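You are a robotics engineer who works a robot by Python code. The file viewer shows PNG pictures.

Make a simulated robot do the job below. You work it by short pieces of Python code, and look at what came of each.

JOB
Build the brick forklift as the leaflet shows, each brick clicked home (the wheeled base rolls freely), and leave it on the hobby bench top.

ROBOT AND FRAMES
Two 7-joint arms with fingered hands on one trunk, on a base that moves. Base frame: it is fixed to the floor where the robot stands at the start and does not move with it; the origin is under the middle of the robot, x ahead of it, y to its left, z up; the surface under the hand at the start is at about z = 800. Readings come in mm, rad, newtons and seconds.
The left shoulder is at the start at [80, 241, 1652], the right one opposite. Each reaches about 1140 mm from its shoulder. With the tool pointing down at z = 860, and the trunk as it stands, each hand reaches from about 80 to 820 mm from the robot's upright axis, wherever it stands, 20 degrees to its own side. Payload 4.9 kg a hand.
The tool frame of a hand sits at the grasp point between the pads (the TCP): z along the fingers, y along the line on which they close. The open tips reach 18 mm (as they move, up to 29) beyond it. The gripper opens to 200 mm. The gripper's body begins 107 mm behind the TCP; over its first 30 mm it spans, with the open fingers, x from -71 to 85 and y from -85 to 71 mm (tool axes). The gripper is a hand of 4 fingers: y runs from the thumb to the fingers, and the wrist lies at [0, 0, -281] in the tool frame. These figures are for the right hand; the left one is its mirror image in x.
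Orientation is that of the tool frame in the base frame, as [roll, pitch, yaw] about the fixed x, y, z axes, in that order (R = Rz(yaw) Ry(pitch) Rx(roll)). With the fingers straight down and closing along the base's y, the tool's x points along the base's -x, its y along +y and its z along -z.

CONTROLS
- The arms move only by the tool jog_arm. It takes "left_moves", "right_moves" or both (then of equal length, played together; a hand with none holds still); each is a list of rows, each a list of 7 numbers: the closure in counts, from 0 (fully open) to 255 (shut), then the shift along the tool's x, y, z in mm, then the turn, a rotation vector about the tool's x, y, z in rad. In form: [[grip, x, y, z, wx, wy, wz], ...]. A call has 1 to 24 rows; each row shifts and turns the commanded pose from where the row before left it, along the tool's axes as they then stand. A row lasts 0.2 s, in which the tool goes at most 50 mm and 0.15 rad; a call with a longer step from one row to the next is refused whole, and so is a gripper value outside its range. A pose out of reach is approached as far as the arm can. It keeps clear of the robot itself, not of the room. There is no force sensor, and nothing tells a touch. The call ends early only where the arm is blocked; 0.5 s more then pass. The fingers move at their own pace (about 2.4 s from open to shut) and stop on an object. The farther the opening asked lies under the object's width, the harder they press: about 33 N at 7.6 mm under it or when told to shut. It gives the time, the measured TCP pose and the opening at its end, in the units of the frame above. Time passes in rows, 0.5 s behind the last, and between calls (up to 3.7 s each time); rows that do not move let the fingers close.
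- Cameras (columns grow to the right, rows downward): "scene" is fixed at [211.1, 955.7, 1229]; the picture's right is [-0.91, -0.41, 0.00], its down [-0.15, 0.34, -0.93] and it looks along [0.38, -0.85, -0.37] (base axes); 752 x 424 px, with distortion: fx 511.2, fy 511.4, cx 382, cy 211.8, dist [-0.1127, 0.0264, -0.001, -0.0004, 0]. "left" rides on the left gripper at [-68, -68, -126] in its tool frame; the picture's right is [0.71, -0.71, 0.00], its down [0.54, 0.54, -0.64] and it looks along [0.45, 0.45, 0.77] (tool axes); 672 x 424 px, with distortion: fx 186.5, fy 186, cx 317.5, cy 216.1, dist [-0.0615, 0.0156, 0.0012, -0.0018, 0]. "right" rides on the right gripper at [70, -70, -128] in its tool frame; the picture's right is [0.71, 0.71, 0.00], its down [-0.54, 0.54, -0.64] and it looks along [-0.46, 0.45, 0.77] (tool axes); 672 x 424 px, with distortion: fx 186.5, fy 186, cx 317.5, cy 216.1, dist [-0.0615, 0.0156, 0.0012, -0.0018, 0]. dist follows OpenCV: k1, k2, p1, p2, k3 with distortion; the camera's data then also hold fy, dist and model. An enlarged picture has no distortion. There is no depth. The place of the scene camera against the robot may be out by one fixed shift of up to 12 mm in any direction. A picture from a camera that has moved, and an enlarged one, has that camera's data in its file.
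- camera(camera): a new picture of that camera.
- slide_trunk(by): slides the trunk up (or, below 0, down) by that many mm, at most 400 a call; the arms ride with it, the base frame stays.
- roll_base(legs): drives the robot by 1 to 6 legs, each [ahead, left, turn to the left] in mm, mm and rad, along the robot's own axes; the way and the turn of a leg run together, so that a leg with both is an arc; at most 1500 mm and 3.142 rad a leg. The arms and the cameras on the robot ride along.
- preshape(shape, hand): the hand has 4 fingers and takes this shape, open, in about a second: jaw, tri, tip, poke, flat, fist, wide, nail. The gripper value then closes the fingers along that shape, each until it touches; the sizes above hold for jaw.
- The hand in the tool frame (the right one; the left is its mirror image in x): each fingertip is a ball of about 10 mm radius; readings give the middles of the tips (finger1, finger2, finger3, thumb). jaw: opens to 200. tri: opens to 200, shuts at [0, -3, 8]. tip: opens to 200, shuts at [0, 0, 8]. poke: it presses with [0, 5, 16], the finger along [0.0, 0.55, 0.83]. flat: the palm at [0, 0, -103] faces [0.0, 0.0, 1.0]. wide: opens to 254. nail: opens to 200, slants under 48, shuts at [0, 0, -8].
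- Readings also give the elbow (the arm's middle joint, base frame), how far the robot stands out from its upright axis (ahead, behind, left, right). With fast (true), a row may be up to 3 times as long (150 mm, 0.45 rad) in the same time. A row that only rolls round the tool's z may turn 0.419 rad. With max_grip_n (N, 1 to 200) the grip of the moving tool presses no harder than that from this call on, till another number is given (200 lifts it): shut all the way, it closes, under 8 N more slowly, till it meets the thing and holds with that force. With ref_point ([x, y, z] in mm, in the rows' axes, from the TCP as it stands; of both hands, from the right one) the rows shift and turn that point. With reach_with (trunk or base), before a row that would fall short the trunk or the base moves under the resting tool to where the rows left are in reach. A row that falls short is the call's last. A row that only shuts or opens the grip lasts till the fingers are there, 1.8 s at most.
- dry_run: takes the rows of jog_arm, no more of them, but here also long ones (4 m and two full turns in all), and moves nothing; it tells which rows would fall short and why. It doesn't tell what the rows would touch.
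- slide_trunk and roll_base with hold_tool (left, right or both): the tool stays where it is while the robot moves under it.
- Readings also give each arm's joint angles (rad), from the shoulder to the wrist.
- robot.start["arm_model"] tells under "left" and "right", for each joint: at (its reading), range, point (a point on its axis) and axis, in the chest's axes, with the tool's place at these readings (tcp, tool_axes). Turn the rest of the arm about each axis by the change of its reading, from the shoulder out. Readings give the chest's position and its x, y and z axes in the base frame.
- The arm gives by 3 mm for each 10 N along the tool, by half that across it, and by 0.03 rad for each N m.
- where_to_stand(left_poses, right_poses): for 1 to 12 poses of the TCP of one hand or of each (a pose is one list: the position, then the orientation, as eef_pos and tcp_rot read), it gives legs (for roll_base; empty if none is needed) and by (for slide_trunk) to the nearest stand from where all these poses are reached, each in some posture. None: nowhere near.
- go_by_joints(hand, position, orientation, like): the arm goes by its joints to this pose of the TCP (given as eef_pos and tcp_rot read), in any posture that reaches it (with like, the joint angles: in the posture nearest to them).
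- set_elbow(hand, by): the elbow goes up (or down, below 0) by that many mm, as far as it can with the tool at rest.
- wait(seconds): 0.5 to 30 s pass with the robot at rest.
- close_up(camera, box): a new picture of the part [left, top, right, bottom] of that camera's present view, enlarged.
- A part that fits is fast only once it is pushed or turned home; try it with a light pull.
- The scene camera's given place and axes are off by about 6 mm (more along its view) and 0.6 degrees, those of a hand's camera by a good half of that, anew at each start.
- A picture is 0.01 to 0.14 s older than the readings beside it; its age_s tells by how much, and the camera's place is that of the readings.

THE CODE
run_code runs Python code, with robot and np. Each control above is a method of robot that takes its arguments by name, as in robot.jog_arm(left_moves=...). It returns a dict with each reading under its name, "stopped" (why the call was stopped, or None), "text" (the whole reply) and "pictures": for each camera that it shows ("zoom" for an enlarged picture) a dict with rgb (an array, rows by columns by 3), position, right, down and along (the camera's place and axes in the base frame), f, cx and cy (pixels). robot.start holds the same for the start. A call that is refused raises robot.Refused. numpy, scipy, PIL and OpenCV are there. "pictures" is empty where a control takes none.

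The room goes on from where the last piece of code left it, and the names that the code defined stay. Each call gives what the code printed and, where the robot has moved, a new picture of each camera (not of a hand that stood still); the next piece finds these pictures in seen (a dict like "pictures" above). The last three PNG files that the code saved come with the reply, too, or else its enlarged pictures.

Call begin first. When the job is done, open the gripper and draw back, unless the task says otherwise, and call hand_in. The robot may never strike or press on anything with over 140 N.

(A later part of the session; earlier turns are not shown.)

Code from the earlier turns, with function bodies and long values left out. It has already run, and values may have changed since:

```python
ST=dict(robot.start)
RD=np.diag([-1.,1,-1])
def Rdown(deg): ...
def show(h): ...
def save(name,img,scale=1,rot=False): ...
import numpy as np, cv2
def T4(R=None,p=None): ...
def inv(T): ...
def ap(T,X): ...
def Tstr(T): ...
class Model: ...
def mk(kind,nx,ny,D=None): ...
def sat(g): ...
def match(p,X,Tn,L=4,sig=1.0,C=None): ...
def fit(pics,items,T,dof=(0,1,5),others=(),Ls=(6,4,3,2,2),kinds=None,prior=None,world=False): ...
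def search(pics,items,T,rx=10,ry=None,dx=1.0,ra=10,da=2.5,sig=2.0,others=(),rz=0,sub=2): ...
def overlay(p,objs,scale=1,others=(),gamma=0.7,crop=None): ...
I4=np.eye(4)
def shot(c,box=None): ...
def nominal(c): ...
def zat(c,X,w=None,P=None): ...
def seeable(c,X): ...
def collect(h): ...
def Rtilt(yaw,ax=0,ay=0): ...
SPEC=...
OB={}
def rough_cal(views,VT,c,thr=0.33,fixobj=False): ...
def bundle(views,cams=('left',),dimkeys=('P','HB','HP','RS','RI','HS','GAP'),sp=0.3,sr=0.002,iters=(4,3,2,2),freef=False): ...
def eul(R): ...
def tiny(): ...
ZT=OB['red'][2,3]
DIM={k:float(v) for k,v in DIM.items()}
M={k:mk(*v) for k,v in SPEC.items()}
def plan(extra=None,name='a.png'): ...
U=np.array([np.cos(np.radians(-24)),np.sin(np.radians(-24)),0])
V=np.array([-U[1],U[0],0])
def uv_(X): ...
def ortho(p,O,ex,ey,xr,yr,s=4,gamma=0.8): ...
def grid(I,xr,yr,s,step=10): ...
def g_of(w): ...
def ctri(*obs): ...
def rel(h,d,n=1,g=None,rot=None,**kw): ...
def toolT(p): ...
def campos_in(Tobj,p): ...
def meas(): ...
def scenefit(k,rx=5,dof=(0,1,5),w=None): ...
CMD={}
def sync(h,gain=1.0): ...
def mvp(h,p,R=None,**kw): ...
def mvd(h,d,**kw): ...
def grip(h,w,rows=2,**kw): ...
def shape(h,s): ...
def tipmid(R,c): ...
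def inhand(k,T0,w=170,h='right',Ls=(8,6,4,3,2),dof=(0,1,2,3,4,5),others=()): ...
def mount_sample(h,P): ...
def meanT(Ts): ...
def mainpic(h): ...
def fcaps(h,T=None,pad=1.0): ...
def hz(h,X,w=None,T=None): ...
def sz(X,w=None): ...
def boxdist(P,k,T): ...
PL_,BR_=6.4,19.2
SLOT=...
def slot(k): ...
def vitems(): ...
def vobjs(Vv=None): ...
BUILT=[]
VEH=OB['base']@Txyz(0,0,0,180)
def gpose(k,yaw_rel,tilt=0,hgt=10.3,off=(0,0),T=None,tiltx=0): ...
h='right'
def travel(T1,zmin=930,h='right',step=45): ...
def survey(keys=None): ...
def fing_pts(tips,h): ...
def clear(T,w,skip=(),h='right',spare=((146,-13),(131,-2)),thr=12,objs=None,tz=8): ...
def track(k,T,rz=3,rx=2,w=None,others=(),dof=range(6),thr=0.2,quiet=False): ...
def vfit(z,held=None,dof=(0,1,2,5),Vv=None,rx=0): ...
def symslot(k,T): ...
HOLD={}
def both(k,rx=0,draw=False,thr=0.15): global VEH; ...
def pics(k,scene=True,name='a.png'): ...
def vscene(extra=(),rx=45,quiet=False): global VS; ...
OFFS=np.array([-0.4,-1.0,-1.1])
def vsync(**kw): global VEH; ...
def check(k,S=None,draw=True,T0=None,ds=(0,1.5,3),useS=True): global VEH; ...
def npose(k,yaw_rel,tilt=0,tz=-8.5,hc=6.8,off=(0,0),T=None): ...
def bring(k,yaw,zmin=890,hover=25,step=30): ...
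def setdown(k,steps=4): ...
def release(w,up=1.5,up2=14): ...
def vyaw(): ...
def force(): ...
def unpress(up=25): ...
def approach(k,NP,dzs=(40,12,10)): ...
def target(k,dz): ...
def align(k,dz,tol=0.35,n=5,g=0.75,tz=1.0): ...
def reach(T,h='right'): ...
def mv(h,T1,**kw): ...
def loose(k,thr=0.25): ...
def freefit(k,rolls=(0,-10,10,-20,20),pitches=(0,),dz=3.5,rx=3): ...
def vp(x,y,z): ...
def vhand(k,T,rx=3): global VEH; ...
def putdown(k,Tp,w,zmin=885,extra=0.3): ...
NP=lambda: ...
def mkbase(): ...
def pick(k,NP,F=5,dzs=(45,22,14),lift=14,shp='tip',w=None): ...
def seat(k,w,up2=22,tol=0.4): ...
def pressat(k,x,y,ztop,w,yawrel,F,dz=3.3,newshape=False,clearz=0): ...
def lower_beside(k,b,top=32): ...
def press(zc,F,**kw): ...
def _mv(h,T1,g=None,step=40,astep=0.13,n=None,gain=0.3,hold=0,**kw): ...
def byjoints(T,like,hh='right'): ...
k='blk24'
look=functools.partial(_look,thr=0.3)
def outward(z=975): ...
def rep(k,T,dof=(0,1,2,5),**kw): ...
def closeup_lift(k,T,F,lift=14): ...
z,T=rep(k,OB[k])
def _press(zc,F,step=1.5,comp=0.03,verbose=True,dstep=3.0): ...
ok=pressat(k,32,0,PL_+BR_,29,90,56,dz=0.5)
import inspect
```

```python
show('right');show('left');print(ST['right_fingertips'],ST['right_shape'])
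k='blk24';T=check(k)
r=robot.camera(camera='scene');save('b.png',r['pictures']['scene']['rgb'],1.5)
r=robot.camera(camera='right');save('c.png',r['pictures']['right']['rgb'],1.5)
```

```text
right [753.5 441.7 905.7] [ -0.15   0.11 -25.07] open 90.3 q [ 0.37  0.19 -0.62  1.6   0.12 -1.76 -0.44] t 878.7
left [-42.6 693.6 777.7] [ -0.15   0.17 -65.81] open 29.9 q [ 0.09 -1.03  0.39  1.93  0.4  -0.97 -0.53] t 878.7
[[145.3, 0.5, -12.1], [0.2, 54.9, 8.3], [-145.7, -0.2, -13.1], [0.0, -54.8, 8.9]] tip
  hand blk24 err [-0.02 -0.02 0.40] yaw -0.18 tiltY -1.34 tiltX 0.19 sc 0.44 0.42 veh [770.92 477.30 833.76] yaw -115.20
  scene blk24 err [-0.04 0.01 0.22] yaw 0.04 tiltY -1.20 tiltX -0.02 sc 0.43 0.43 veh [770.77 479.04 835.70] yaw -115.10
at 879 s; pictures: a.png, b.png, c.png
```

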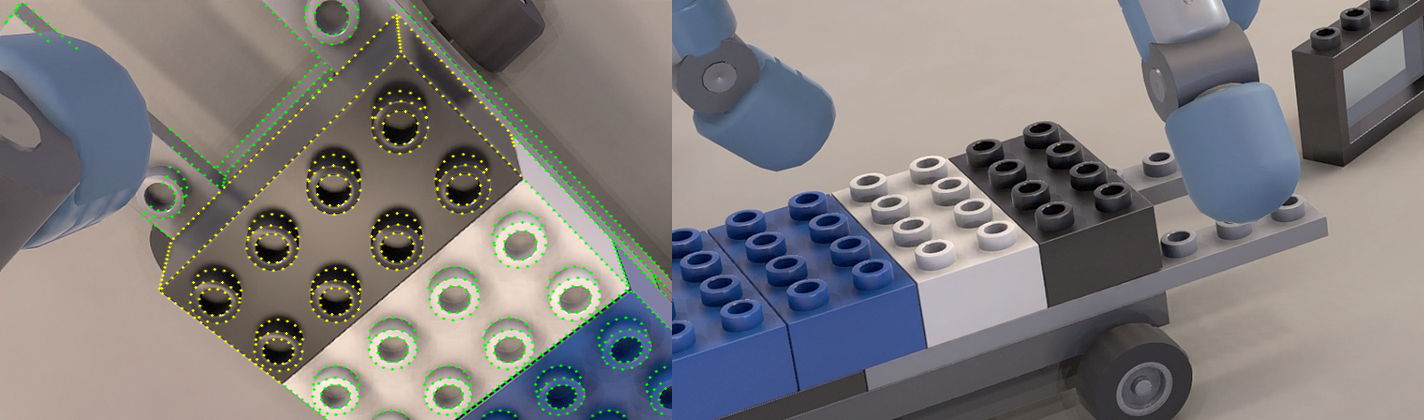

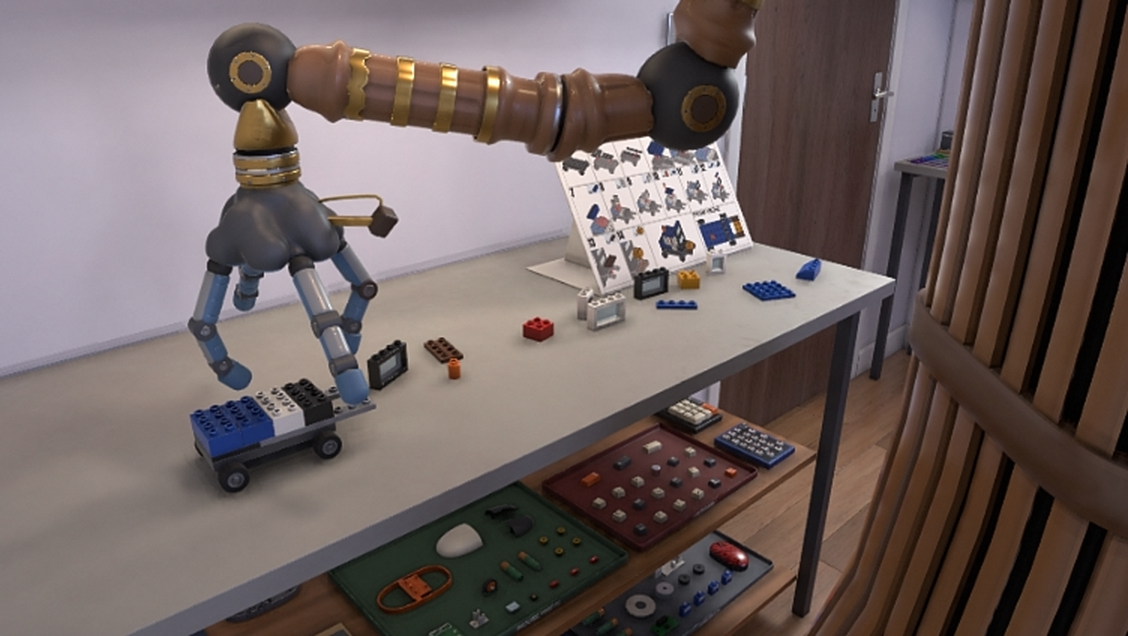

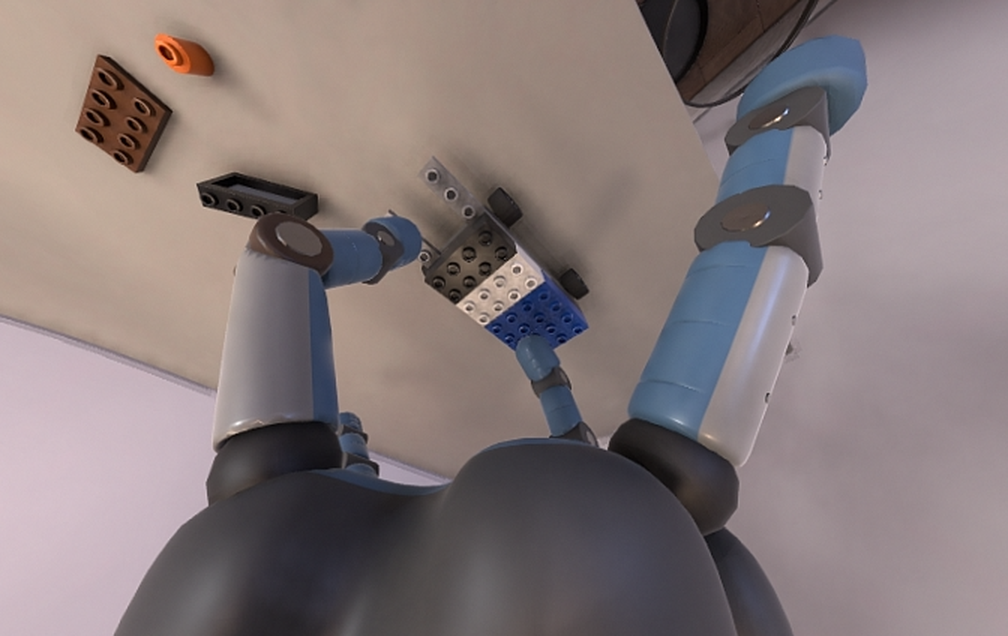

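```python
k='blk24'
ok=pressat(k,48.5,0,25.6,12,0,62,dz=0.4);print(ok)
```

```text
grip 12 -> 11.2 [0.1, 14.6, 7.7] [-0.1, -15.5, 8.0]
veh [769.95 478.53 834.93] yaw -115.07 0.46 tcp in veh [48.92  0.49 60.54]
veh [769.86 477.95 834.82] yaw -115.12 0.45 tcp in veh [47.94 -0.13 50.31]
tips under load [-0.1, 15.7, 8.1] [0.1, -13.8, 7.2]
press (dz,F): [(0.4, 0), (-0.6, 7), (-0.6, 17), (-1.1, 25), (-1.1, 35), (-1.8, 43), (-1.7, 53), (-1.7, 63)]
grip 90 -> 89.8 [0.3, 55.1, 8.2] [0.6, -54.8, 7.3]
  hand blk24 err [0.00 0.01 -0.10] yaw -0.08 tiltY 0.37 tiltX 0.01 sc 0.45 0.46 veh [768.35 476.67 834.96] yaw -114.57
  scene blk24 err [-0.01 0.00 -0.10] yaw -0.18 tiltY -0.22 tiltX -0.14 sc 0.38 0.43 veh [769.71 478.14 835.70] yaw -114.63
True
at 902 s; pictures: scene, right, a.png
```

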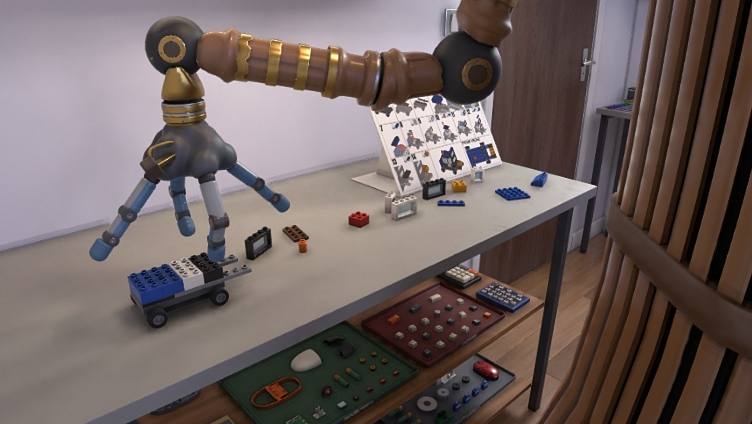

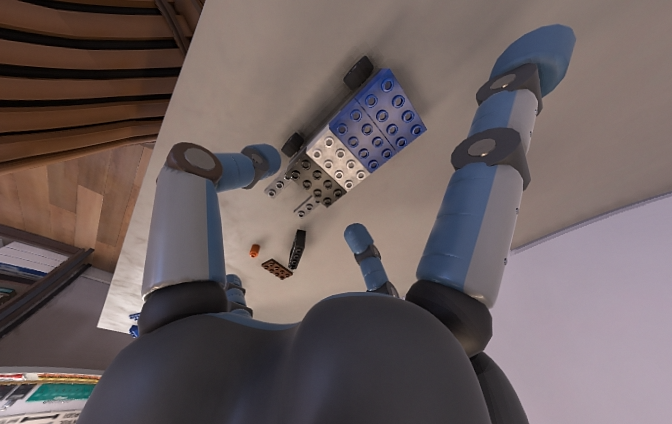

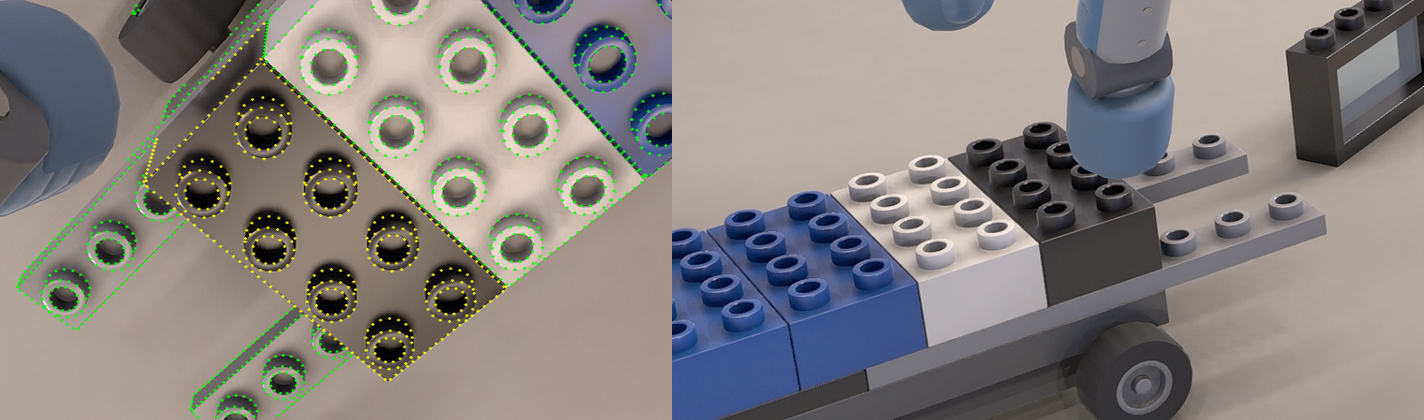

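```python
survey()
k='red'
for yr in(-90,-180,-270,0):
    T=gpose(k,yr,0,12.5);print(yr,clear(T,46,(k,),spare=((146,-13),(130,0),(121,5)),thr=20),round(reach(T)))
```

```text
{'red': (0.3, 0.5), 'brown': (0.2, 0.49), 'blkwinA': (0.1, 0.52), 'orange': (0.2, 0.53), 'wwinA': (0.1, 0.53), 'wwin4': (0.1, 0.46), 'blkwinB': (0.2, 0.46), 'yellow': (0.5, 0.48), 'wwinB': (0.5, 0.41), 'blue14': (0.3, 0.5), 'blue44': (0.2, 0.41), 'slope': (0.4, 0.4)}
-90 {'s+:table': 5.0, 's-:table': 5.0, 't:wwinA': 16.7} 600
-180 {'s+:orange': 4.7, 's+:table': 5.0, 's-:wwinA': -9.1, 's-:table': 5.0} 600
-270 {'s+:table': 5.0, 'f:wwinA': 16.7, 's-:table': 5.0} 600
0 {'s+:wwinA': -9.1, 's+:table': 5.0, 's-:orange': 4.7, 's-:table': 5.0} 600
at 902 s; pictures: 1896_zoom.png, 1897_zoom.png, 1898_zoom.png
```

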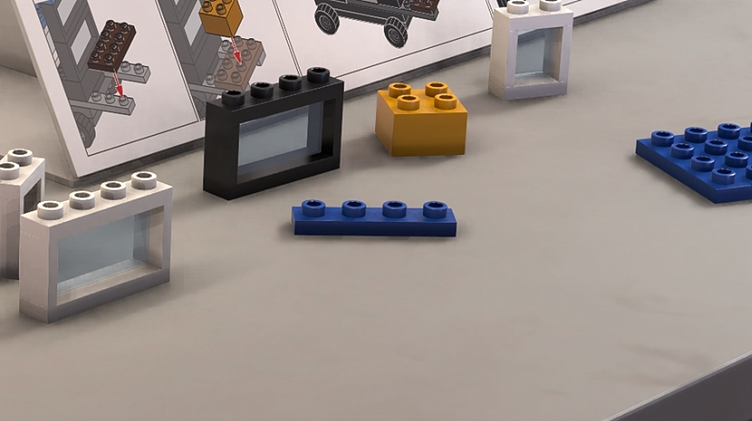

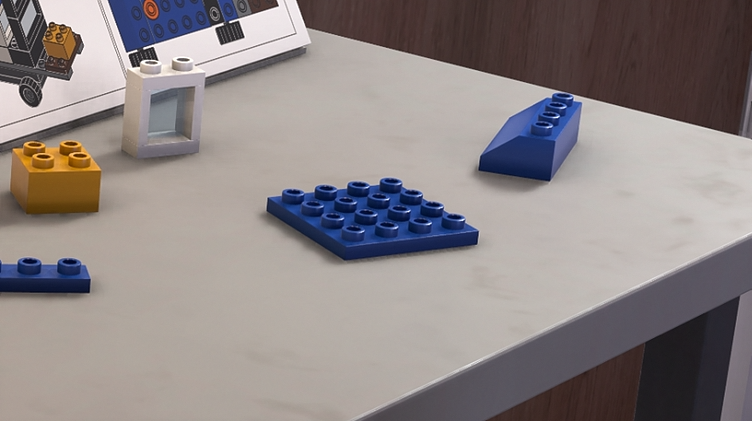

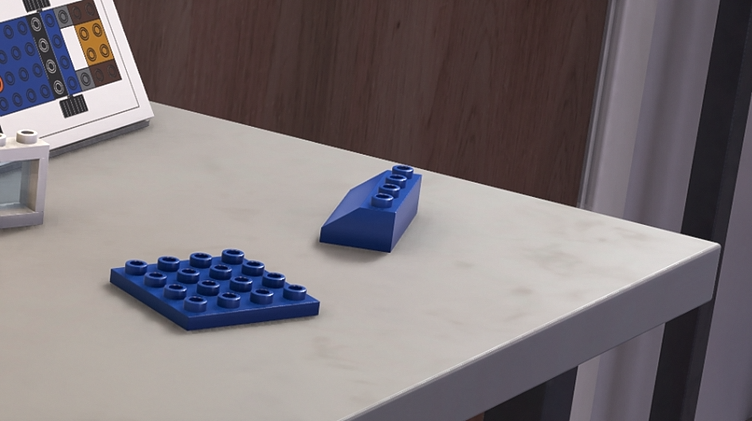

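```python
k='red'
NP=lambda:gpose(k,-90,0,12.5)
z,T=pick(k,NP,4,w=46,shp='tip')
save('a.png',overlay(z,[(M[k],T,(255,255,0))]))
```

```text
grip 46 -> 46.8 [-0.6, 33.0, 7.9] [0.5, -32.2, 8.3]
right [662.8  70.7 868.4] [ -0.03  -0.11 -10.12] open 47.1 q [ 0.52 -0.22  0.1   1.92  0.02 -1.7  -1.58] t 908.9
red [660.15 71.20 802.04] yaw 79.77 tiltY 0.00 tiltX 0.00 | tool [-1.84 0.10 -66.13] yaw 89.91 tiltY -0.01 tiltX 0.03 0.41
red [660.49 72.06 803.02] yaw 79.68 tiltY 0.00 tiltX 0.00 | tool [0.19 0.91 -41.52] yaw 89.91 tiltY 0.00 tiltX 0.00 0.4
red [659.25 71.40 802.47] yaw 79.43 tiltY 0.00 tiltX 0.00 | tool [-1.11 -0.87 -35.05] yaw 89.76 tiltY 0.00 tiltX 0.00 0.41
823.0 in tool [0.78 0.33 -20.88] yaw 90.36 tiltY 0.00 tiltX 0.00 [-0.6, 33.0, 7.9] [0.5, -32.2, 8.3] 47.1
grip 0 -> 27.0 [0.2, 24.7, 8.2] [0.0, -21.6, 8.6]
t913.6 z823.0 red in tool [0.72 0.82 -20.96] yaw 90.39 tiltY -0.08 tiltX 0.30 0.39 27.0
t914.8 z837.0 red in tool [0.87 0.88 -21.21] yaw 90.28 tiltY -0.10 tiltX 0.29 0.37 27.0
[[129.2, 0.1, -0.4], [0.2, 24.7, 8.2], [-126.6, 0.0, 1.5], [0.0, -21.6, 8.6]]
at 915 s; pictures: scene, right, a.png
```

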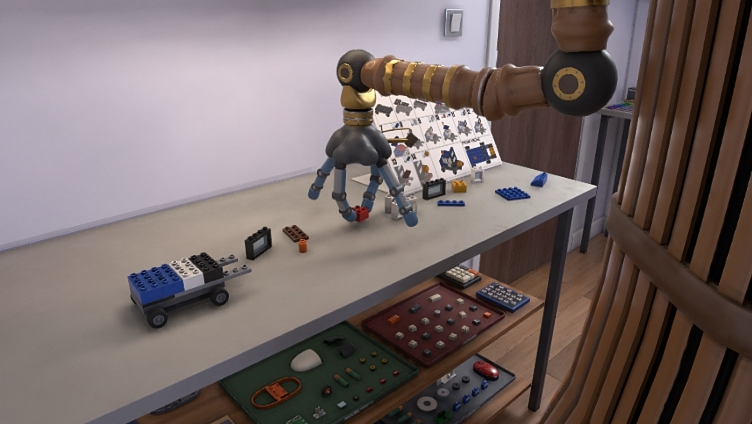

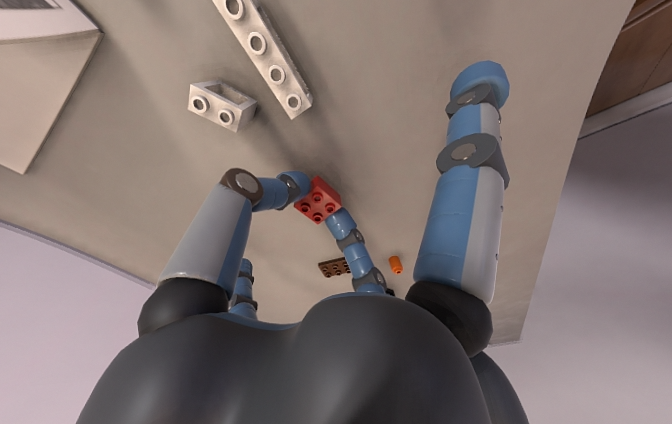

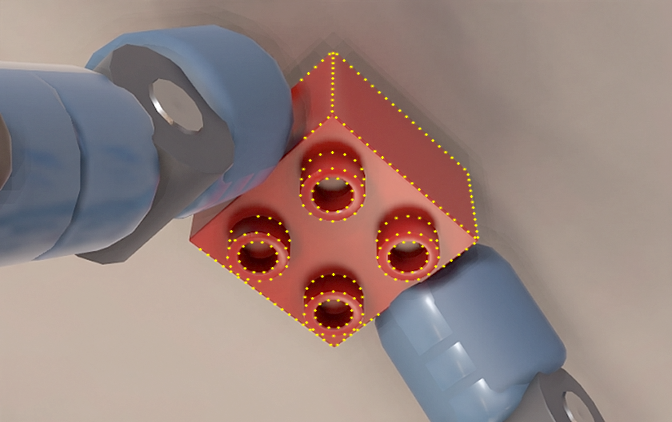

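```python
outward()
E=bring(k,-113,zmin=915,hover=25)
align(k,12,0.8,2);align(k,7,0.5,2);pics(k)
```

```text
q [0.466, 0.007, -0.15, 1.895, 0.002, -1.897, 0.51]
right [789.9 259.1 974.9] [  -0.09   -0.46 -112.79] open 27.0 q [ 0.48  0.12 -0.31  1.84  0.03 -1.95  0.66] t 921.9
None [404.1, 156.1, 1143.2]
t921.9 z975.0 red in tool [0.67 0.66 -20.80] yaw 90.14 tiltY -0.06 tiltX -0.05 0.47 27.0
scene veh [769.79 478.15 835.70] yaw -114.62 til moved [ 0.01 -0.04] 0.43
right [775.5 492.6 907.4] [   0.09    0.34 -115.08] open 27.1 q [ 0.15  0.29 -0.47  1.46  0.13 -1.72  1.19] t 925.0
scene veh [769.86 478.11 835.70] yaw -114.65 til moved [0.01 0.08] 0.41
t925 z906.6 err(veh axes) [0.04 1.57 25.42] yaw 0.10 tiltY 0.67 tiltX 0.22 | inhand [-0.67  0.84 21.01] veh [768.11 477.79 834.29] 0.43 27.1
t927 z893.2 err(veh axes) [-0.48 -0.41 11.59] yaw 0.09 tiltY 0.11 tiltX 0.07 | inhand [-0.6   0.83 20.97] veh [768.31 477.25 834.74] 0.4 27.1
t928 z888.6 err(veh axes) [0.12 -0.10 8.24] yaw 0.27 tiltY -0.02 tiltX -0.01 | inhand [-0.59  0.8  20.92] veh [768.36 477.37 833.55] 0.42 27.1
t928 z887.7 err(veh axes) [0.66 0.31 6.95] yaw 0.29 tiltY -0.01 tiltX 0.01 | inhand [-0.59  0.8  20.91] veh [768.28 478.11 833.93] 0.43 27.1
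at 928 s; pictures: scene, right, a.png
```

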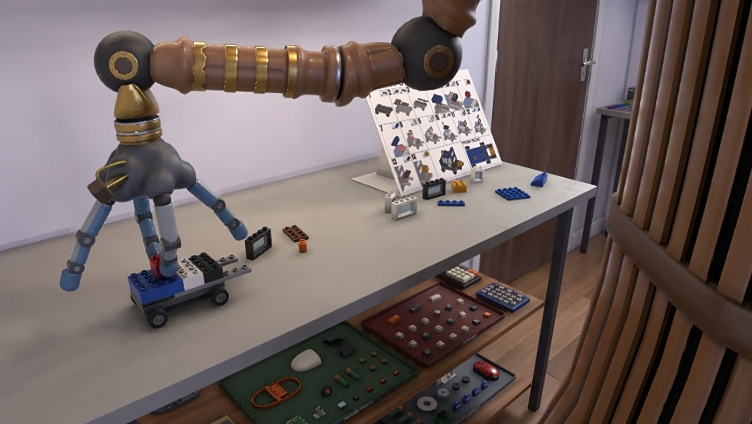

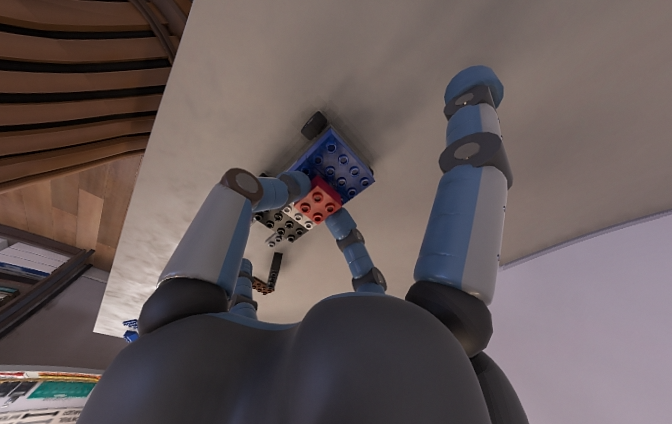

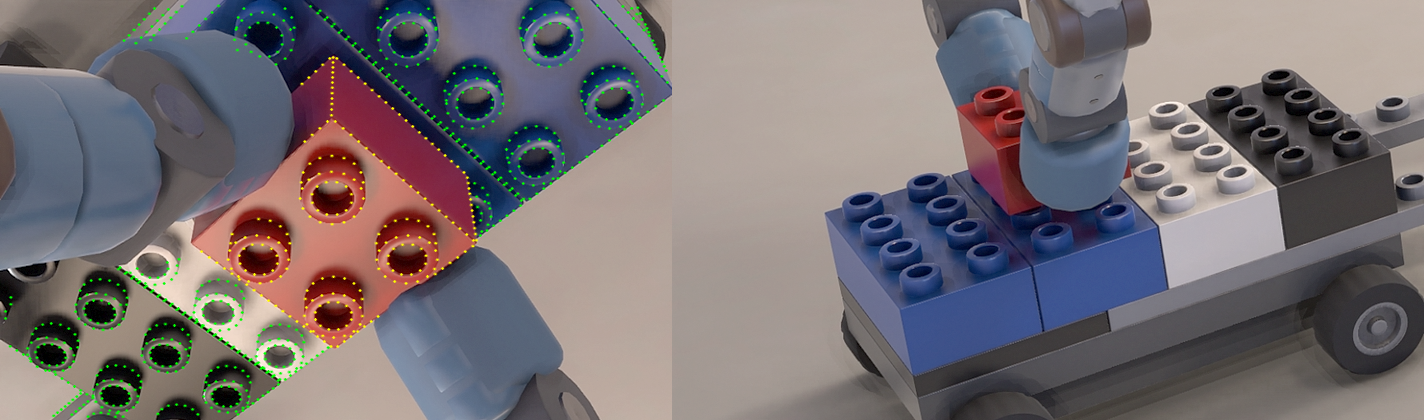

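```python
seat(k,48)
ok=pressat(k,-16,0,44.8+1.5,1,0,36);print(ok)
```

```text
t929 z885.9 err(veh axes) [-0.89 0.11 4.89] yaw -0.42 tiltY -0.06 tiltX -0.02 | inhand [-0.64  0.83 20.96] veh [767.9  477.25 834.18] 0.41 27.1
t929 z886.2 err(veh axes) [-0.07 -0.33 5.19] yaw -0.37 tiltY 0.02 tiltX -0.03 | inhand [-0.58  0.77 20.87] veh [768.33 477.29 834.2 ] 0.41 27.1
t930 z885.2 err(veh axes) [-0.22 -0.64 4.50] yaw -0.38 tiltY 0.01 tiltX -0.04 | inhand [-0.58  0.77 20.87] veh [768.55 477.02 833.89] 0.4 27.1
t930 z884.2 err(veh axes) [0.07 0.29 3.30] yaw -0.07 tiltY -0.02 tiltX -0.13 | inhand [-0.57  0.72 20.87] veh [768.13 477.37 834.1 ] 0.41 27.1
t931 z883.2 err(veh axes) [0.12 0.33 2.82] yaw -0.05 tiltY -0.19 tiltX 0.08 | inhand [-0.64  0.94 20.51] veh [768.29 477.27 833.94] 0.4 27.1
t931 z882.2 err(veh axes) [0.13 0.37 2.67] yaw -0.06 tiltY -0.28 tiltX -0.03 | inhand [-0.7   0.83 20.41] veh [768.13 477.29 833.19] 0.39 27.1
grip 48 -> 45.8 [-0.2, 33.9, 7.6] [-0.5, -33.5, 9.2]
veh [767.30 477.11 834.84] yaw -114.37 0.4 tcp in veh [-17.3    0.34  70.12]
free red [0.18 0.39 2.41] yaw 0.00 tiltY -0.32 tiltX -0.21 0.52
grip 1 -> 0.1 [0.6, 7.4, 7.3] [0.2, -4.6, 7.5]
veh [768.27 477.78 835.08] yaw -114.79 0.41 tcp in veh [-16.39   1.08  84.35]
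veh [768.13 478.05 835.03] yaw -114.99 0.42 tcp in veh [-15.81   0.19  73.86]
tips under load [0.6, 7.4, 7.3] [0.2, -4.6, 7.5]
press (dz,F): [(3.0, -1), (2.9, 9), (2.2, 16), (1.7, 25), (-0.2, 28), (-0.0, 39)]
grip 90 -> 89.9 [0.2, 54.5, 7.4] [-0.5, -55.0, 7.9]
  hand red err [0.01 0.01 -0.37] yaw 0.04 tiltY 0.38 tiltX -0.36 sc 0.52 0.45 veh [768.33 478.95 835.33] yaw -114.89
  scene red err [0.01 -0.00 -0.13] yaw -0.32 tiltY 0.10 tiltX 0.12 sc 0.49 0.42 veh [769.96 478.80 835.70] yaw -114.55
True
at 952 s; pictures: scene, right, a.png
```

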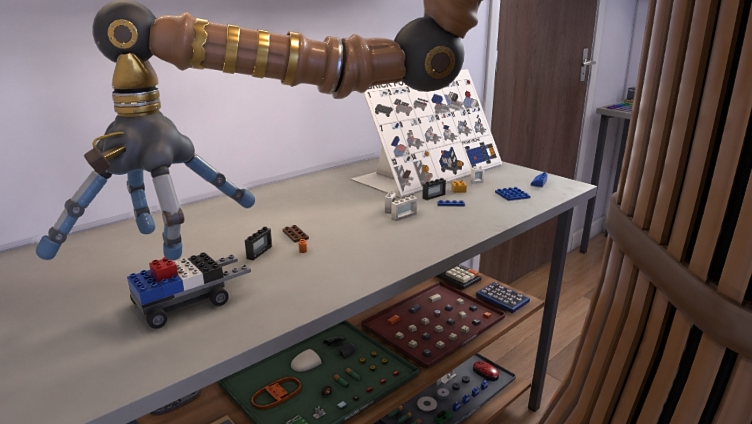

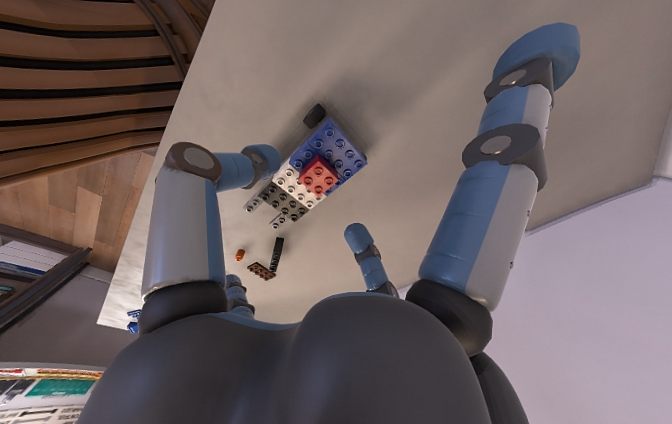

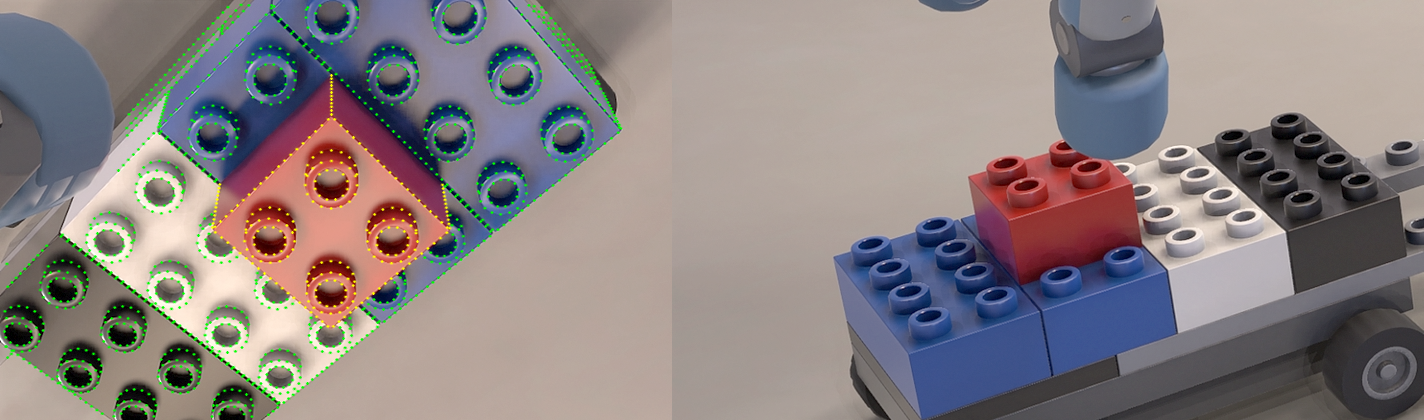

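```python
BUILT.append('red');OB.pop('red')
k='slope'
NP=lambda:gpose(k,0,0,12.5,(5,0))
T=NP();print(clear(T,78,(k,),spare=((146,-13),(130,0),(121,5)),thr=25),reach(T), T[:3,3]@U,T[:3,3]@V)
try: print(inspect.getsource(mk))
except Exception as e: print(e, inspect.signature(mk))
print(M[k].__dict__.keys())
travel(T4(Rdown(-130),[560,50,950]),zmin=950,step=40);show(h)
travel(T4(Rdown(-160),[430,-230,940]),zmin=940,step=40);show(h)
travel(T4(None,[0,0,70])@NP(),zmin=930,step=40);show(h);print(ST['right_elbow'])
z=hz(h,OB[k][:3,3]+[0,0,10],130)
save('a.png',np.hstack([overlay(z,[]),overlay(z,[(M[k],OB[k],(255,255,0))])]))
```

```text
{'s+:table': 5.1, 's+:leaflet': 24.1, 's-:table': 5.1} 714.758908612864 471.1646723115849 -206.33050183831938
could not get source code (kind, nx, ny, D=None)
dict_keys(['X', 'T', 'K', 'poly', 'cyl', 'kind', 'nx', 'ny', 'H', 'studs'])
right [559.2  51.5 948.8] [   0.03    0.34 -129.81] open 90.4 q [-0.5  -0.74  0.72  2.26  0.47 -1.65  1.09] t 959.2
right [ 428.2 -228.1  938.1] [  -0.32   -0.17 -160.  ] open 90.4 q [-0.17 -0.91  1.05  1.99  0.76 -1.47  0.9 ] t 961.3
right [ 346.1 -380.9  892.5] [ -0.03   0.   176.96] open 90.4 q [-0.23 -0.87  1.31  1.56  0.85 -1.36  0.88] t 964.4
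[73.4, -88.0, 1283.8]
at 964 s; pictures: scene, right, a.png
```

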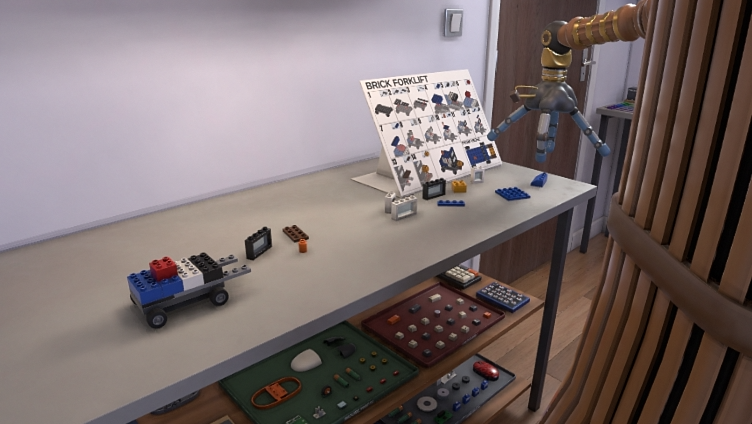

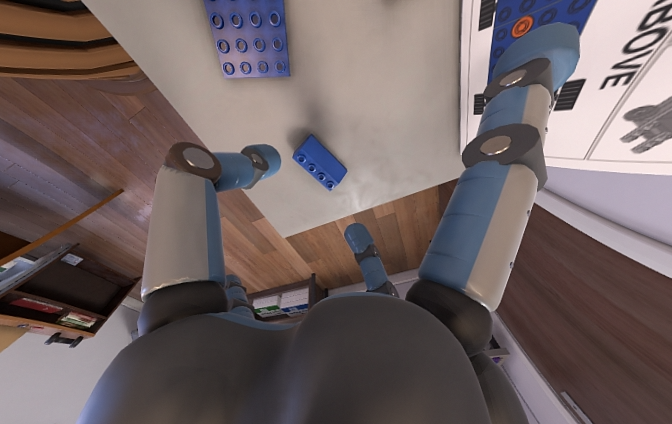

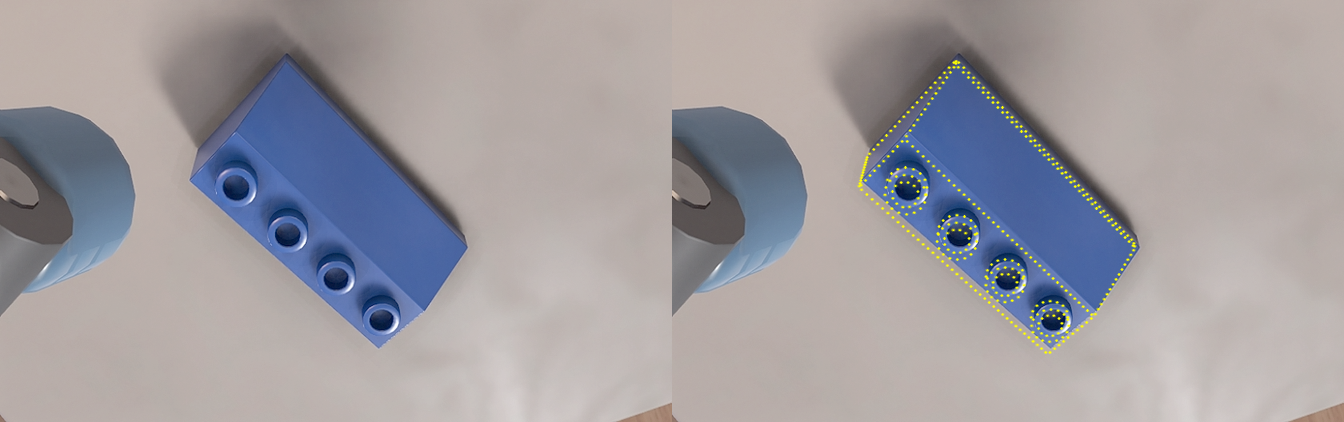

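```python
print(M[k].H,[ (type(v),getattr(v,'shape',None)) for v in M[k].__dict__.values()])
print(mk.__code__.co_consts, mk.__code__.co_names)
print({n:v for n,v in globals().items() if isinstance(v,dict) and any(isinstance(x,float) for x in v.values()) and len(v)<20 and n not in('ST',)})
z,T=look(k,dof=(0,1,2,5),rx=5);OB[k]=T
mv(h,T4(None,[0,0,26])@NP(),step=10)
z,T=look(k,dof=(0,1,2,5),rx=3);OB[k]=T
zs=sz(T[:3,3]+[0,0,10],90)
save('a.png',np.vstack([np.hstack([overlay(z,[]),overlay(z,[(M[k],T,(255,255,0))])])]))
save('b.png',np.hstack([overlay(zs,[]),overlay(zs,[(M[k],T,(255,255,0))])]))
```

```text
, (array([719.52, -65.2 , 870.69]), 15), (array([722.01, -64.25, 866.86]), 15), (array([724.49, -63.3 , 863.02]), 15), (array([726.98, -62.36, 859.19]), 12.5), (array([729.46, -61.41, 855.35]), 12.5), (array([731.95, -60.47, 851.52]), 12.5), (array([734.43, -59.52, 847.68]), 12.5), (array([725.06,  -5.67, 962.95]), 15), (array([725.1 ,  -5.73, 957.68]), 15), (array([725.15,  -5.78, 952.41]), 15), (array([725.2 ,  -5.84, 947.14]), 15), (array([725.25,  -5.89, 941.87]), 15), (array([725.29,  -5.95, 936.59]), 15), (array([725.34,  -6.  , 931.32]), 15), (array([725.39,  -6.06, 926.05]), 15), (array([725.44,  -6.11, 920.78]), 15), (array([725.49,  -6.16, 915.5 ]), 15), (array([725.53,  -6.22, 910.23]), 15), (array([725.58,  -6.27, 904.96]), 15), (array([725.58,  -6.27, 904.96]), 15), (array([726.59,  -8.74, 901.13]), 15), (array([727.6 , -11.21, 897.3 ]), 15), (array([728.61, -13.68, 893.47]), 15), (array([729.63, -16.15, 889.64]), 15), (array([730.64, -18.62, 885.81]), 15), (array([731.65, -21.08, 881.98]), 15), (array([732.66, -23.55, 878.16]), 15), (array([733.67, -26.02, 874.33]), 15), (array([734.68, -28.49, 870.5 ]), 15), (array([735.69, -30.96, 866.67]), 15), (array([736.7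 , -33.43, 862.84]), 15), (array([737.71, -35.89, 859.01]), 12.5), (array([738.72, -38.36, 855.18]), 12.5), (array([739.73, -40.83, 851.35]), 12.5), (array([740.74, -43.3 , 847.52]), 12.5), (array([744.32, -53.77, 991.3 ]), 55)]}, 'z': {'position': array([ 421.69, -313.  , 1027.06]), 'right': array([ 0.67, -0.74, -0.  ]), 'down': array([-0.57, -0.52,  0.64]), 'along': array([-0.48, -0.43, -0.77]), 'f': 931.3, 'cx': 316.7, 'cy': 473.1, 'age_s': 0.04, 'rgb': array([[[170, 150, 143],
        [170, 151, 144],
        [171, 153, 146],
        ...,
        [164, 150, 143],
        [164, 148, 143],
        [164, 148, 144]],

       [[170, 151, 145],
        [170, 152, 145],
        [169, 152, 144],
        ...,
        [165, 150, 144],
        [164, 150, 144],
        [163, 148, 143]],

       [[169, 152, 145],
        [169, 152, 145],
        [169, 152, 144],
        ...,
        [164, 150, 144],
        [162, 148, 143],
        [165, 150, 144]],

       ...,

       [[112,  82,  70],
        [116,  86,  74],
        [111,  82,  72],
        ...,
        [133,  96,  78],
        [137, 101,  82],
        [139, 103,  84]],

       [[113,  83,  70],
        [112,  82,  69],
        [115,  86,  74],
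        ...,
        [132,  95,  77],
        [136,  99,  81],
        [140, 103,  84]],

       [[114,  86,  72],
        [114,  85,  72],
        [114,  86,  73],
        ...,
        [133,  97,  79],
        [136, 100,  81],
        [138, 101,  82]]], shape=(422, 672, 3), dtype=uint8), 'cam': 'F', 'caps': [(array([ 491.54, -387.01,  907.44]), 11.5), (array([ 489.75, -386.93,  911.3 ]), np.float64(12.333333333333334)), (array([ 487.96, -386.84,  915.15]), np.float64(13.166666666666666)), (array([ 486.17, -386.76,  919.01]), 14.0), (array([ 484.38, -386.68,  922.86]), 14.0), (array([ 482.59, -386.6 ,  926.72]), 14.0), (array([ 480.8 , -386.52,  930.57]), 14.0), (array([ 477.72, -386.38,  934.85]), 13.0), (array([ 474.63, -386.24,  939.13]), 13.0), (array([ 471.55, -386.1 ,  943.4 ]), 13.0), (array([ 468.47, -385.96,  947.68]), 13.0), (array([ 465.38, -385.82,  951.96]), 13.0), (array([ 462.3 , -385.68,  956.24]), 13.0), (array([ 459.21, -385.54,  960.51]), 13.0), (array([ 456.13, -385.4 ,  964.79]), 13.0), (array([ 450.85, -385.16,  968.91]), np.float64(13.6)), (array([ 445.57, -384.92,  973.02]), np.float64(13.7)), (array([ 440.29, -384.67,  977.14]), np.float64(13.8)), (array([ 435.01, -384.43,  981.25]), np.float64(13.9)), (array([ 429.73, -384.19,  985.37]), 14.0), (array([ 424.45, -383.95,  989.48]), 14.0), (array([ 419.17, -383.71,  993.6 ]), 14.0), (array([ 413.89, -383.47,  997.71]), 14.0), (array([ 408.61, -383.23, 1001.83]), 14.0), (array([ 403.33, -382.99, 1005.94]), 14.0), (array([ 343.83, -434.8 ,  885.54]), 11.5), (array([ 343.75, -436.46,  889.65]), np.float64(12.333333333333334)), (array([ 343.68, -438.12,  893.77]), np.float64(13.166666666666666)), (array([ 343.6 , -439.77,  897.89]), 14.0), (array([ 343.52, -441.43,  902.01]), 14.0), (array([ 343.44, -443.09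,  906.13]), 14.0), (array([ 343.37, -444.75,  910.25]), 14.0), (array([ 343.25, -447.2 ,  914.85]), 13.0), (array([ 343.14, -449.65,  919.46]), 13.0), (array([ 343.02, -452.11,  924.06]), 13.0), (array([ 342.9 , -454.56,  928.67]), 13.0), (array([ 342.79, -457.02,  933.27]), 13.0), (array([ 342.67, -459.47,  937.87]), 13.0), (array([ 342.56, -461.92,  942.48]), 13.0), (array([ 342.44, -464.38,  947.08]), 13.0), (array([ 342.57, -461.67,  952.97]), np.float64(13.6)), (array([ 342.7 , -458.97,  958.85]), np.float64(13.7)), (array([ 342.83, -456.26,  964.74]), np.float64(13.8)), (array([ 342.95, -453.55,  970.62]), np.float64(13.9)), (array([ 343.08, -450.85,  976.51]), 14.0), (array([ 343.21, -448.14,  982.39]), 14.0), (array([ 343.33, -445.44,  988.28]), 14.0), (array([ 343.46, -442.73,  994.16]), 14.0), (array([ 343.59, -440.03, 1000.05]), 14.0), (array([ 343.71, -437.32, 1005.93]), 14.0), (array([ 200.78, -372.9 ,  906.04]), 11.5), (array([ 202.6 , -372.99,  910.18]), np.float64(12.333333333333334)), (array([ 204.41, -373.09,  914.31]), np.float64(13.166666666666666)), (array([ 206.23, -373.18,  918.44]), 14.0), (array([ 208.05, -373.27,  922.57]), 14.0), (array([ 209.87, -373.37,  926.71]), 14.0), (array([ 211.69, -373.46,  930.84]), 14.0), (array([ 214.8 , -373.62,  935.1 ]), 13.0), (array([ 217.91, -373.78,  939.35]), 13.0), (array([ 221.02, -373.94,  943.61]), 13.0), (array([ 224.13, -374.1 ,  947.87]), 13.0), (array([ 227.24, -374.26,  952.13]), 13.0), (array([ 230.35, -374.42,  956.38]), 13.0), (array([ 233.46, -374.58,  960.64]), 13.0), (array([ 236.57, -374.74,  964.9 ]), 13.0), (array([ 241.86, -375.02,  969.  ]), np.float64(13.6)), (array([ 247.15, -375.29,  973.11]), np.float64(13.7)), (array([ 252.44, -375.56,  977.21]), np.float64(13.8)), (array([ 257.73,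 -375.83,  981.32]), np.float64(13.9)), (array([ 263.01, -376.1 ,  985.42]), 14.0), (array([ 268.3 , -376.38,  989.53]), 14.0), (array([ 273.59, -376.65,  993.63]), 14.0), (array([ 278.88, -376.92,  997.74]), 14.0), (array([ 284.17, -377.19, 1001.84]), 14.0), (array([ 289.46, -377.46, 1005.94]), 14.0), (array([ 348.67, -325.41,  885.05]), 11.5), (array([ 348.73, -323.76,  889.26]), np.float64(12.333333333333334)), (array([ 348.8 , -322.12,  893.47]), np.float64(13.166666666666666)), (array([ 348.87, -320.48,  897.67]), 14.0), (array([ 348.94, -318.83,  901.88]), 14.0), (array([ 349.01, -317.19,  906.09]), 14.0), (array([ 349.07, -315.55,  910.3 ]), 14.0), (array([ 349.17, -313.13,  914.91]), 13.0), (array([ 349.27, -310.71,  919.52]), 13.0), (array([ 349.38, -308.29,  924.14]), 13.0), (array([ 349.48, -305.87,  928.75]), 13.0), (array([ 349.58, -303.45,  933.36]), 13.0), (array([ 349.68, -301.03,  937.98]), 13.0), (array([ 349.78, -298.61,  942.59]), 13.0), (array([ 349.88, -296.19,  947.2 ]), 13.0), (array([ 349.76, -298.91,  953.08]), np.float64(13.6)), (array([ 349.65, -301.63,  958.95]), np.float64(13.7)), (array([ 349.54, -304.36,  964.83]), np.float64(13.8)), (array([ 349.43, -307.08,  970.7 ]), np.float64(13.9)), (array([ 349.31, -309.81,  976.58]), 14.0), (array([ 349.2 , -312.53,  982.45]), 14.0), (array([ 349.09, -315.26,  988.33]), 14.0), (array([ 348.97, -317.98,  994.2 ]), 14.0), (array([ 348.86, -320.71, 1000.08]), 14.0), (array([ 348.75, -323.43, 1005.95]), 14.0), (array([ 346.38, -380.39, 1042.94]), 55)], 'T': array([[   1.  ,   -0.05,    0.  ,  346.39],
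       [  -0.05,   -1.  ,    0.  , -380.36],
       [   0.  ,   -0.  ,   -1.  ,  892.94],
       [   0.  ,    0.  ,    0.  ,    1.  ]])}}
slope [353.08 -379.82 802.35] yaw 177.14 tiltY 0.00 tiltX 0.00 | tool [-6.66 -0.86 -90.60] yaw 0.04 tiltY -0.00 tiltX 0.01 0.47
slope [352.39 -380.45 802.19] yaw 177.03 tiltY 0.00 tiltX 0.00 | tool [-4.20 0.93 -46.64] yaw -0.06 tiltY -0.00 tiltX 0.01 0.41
at 966 s; pictures: scene, right, a.png, b.png
```

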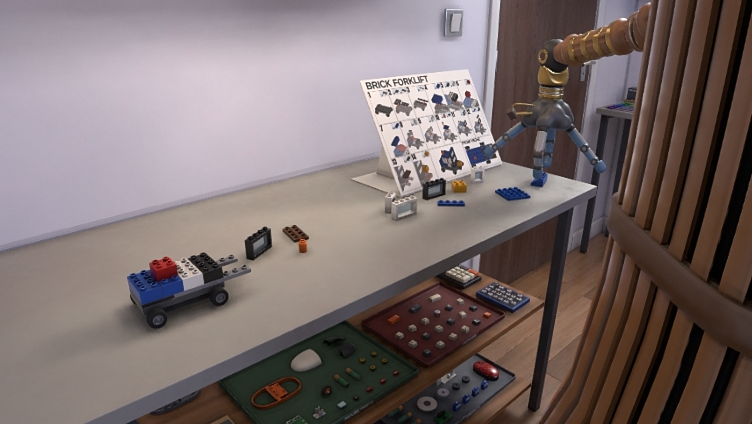

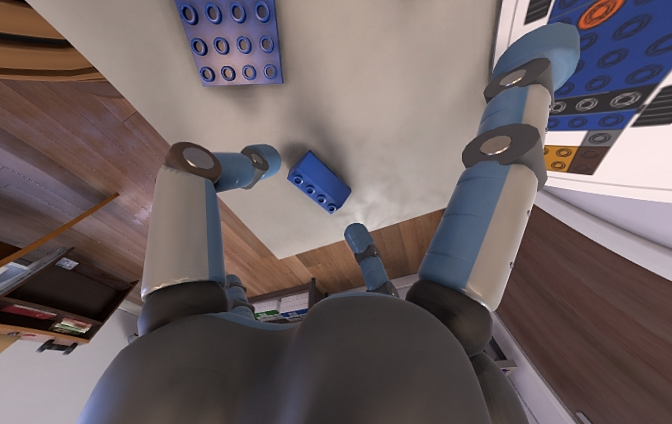

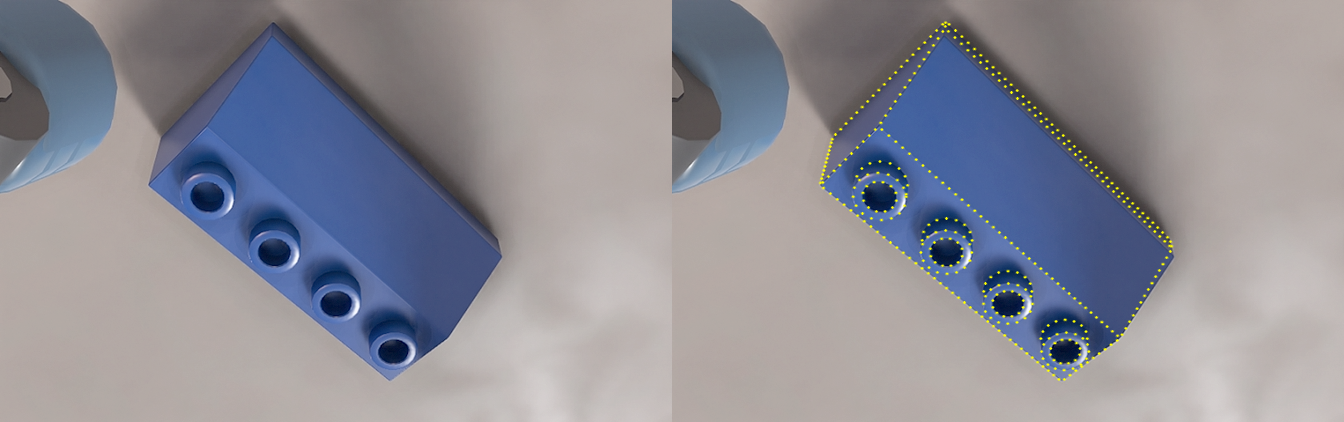

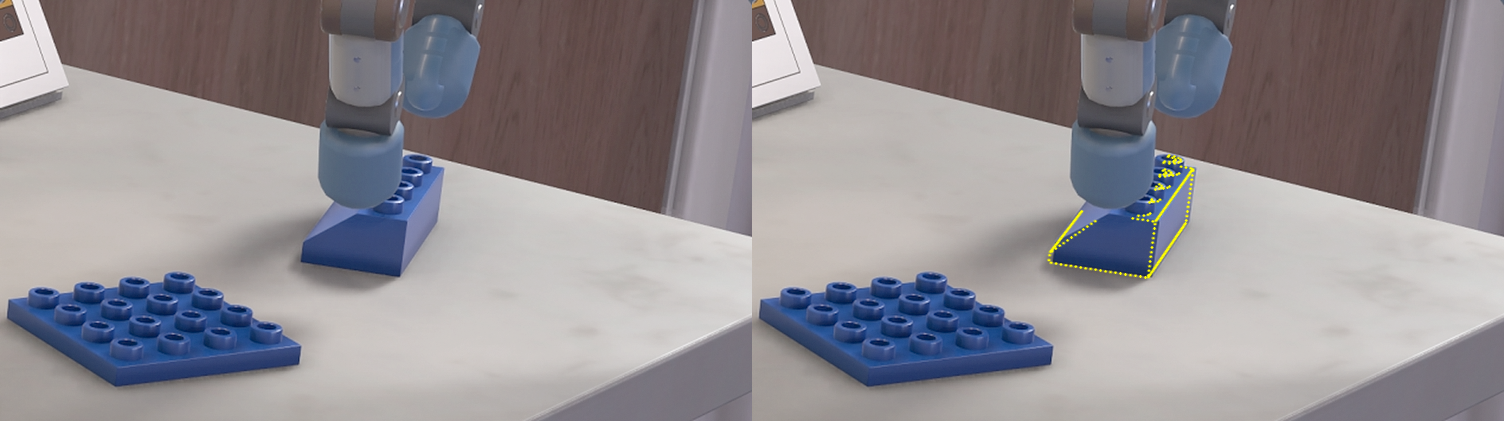

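```python
m=M[k];print(m.X.shape,m.T.shape,set(m.K.tolist()) if hasattr(m.K,'tolist') else set(m.K))
print(m.poly)
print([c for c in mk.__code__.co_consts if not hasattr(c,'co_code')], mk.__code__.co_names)
print([n for n in dir(Model) if not n.startswith('__')])
print(np.unique(np.round(m.X[np.abs(m.X[:,0]-m.X[:,0].min())<0.01][:,2],2)),m.X[:,0].min())
```

```text
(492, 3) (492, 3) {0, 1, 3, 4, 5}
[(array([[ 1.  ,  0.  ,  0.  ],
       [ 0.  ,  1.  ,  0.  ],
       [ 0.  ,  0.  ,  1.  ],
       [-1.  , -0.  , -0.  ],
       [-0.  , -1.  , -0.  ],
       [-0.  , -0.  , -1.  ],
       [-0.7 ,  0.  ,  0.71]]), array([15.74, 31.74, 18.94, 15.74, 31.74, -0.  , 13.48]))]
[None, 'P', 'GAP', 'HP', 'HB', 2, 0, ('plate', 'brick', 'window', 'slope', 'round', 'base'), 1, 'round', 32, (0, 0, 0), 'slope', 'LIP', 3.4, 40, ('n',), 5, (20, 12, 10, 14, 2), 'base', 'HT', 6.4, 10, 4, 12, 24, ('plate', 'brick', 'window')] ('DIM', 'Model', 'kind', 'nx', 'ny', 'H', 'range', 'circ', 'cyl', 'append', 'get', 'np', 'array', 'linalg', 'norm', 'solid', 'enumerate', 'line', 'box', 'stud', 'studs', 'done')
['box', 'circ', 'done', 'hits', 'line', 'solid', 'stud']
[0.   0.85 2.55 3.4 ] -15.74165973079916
at 966 s; pictures: none, as the robot has not moved
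```

```python
print(DIM)
z=hz(h,OB[k][:3,3]+[0,0,10],112);res=[]
for lip in np.arange(3.4,7.6,0.4):
    D=dict(DIM);D['LIP']=lip;m=mk('slope',2,4,D)
    T,i=fit([z],[(m,I4)],OB[k],(0,1,2,5),Ls=(4,3,2));T2,j=fit([zs],[(m,I4)],OB[k],(0,1,2),Ls=(4,3,2))
    print(round(lip,1),round(i['sc'],3),round(j['sc'],3),Tstr(T)[:36]);res.append((i['sc']+j['sc'],lip,m,T))
_,lip,m,T=max(res,key=lambda r:r[0]);print(lip)
save('a.png',np.hstack([overlay(z,[(m,T,(255,255,0))])[:420],overlay(zs,[(m,T,(255,255,0))])[:420]]))
```

```text
{'P': 16.0, 'HB': 18.93759892465274, 'HP': 6.039983271533904, 'RS': 4.605463165094102, 'RI': 2.9578412889289916, 'HS': 4.196358326727142, 'GAP': 0.2583402692008396, 'HT': 9.4}
3.4 0.405 0.421 [352.30 -380.45 802.03] yaw 177.04 t
3.8 0.411 0.429 [352.24 -380.49 801.94] yaw 177.03 t
4.2 0.44 0.411 [352.21 -380.51 801.88] yaw 177.04 t
4.6 0.466 0.442 [352.24 -380.49 801.93] yaw 177.08 t
5.0 0.477 0.456 [352.34 -380.43 802.09] yaw 177.08 t
5.4 0.486 0.478 [352.43 -380.38 802.25] yaw 177.04 t
5.8 0.454 0.526 [352.43 -380.37 802.27] yaw 177.01 t
6.2 0.48 0.536 [352.32 -380.43 802.09] yaw 177.05 t
6.6 0.483 0.527 [352.31 -380.42 802.07] yaw 177.11 t
7.0 0.5 0.448 [352.30 -380.42 802.01] yaw 177.17 t
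7.4 0.469 0.421 [352.28 -380.44 801.97] yaw 177.08 t
6.199999999999999
at 966 s; pictures: a.png
```

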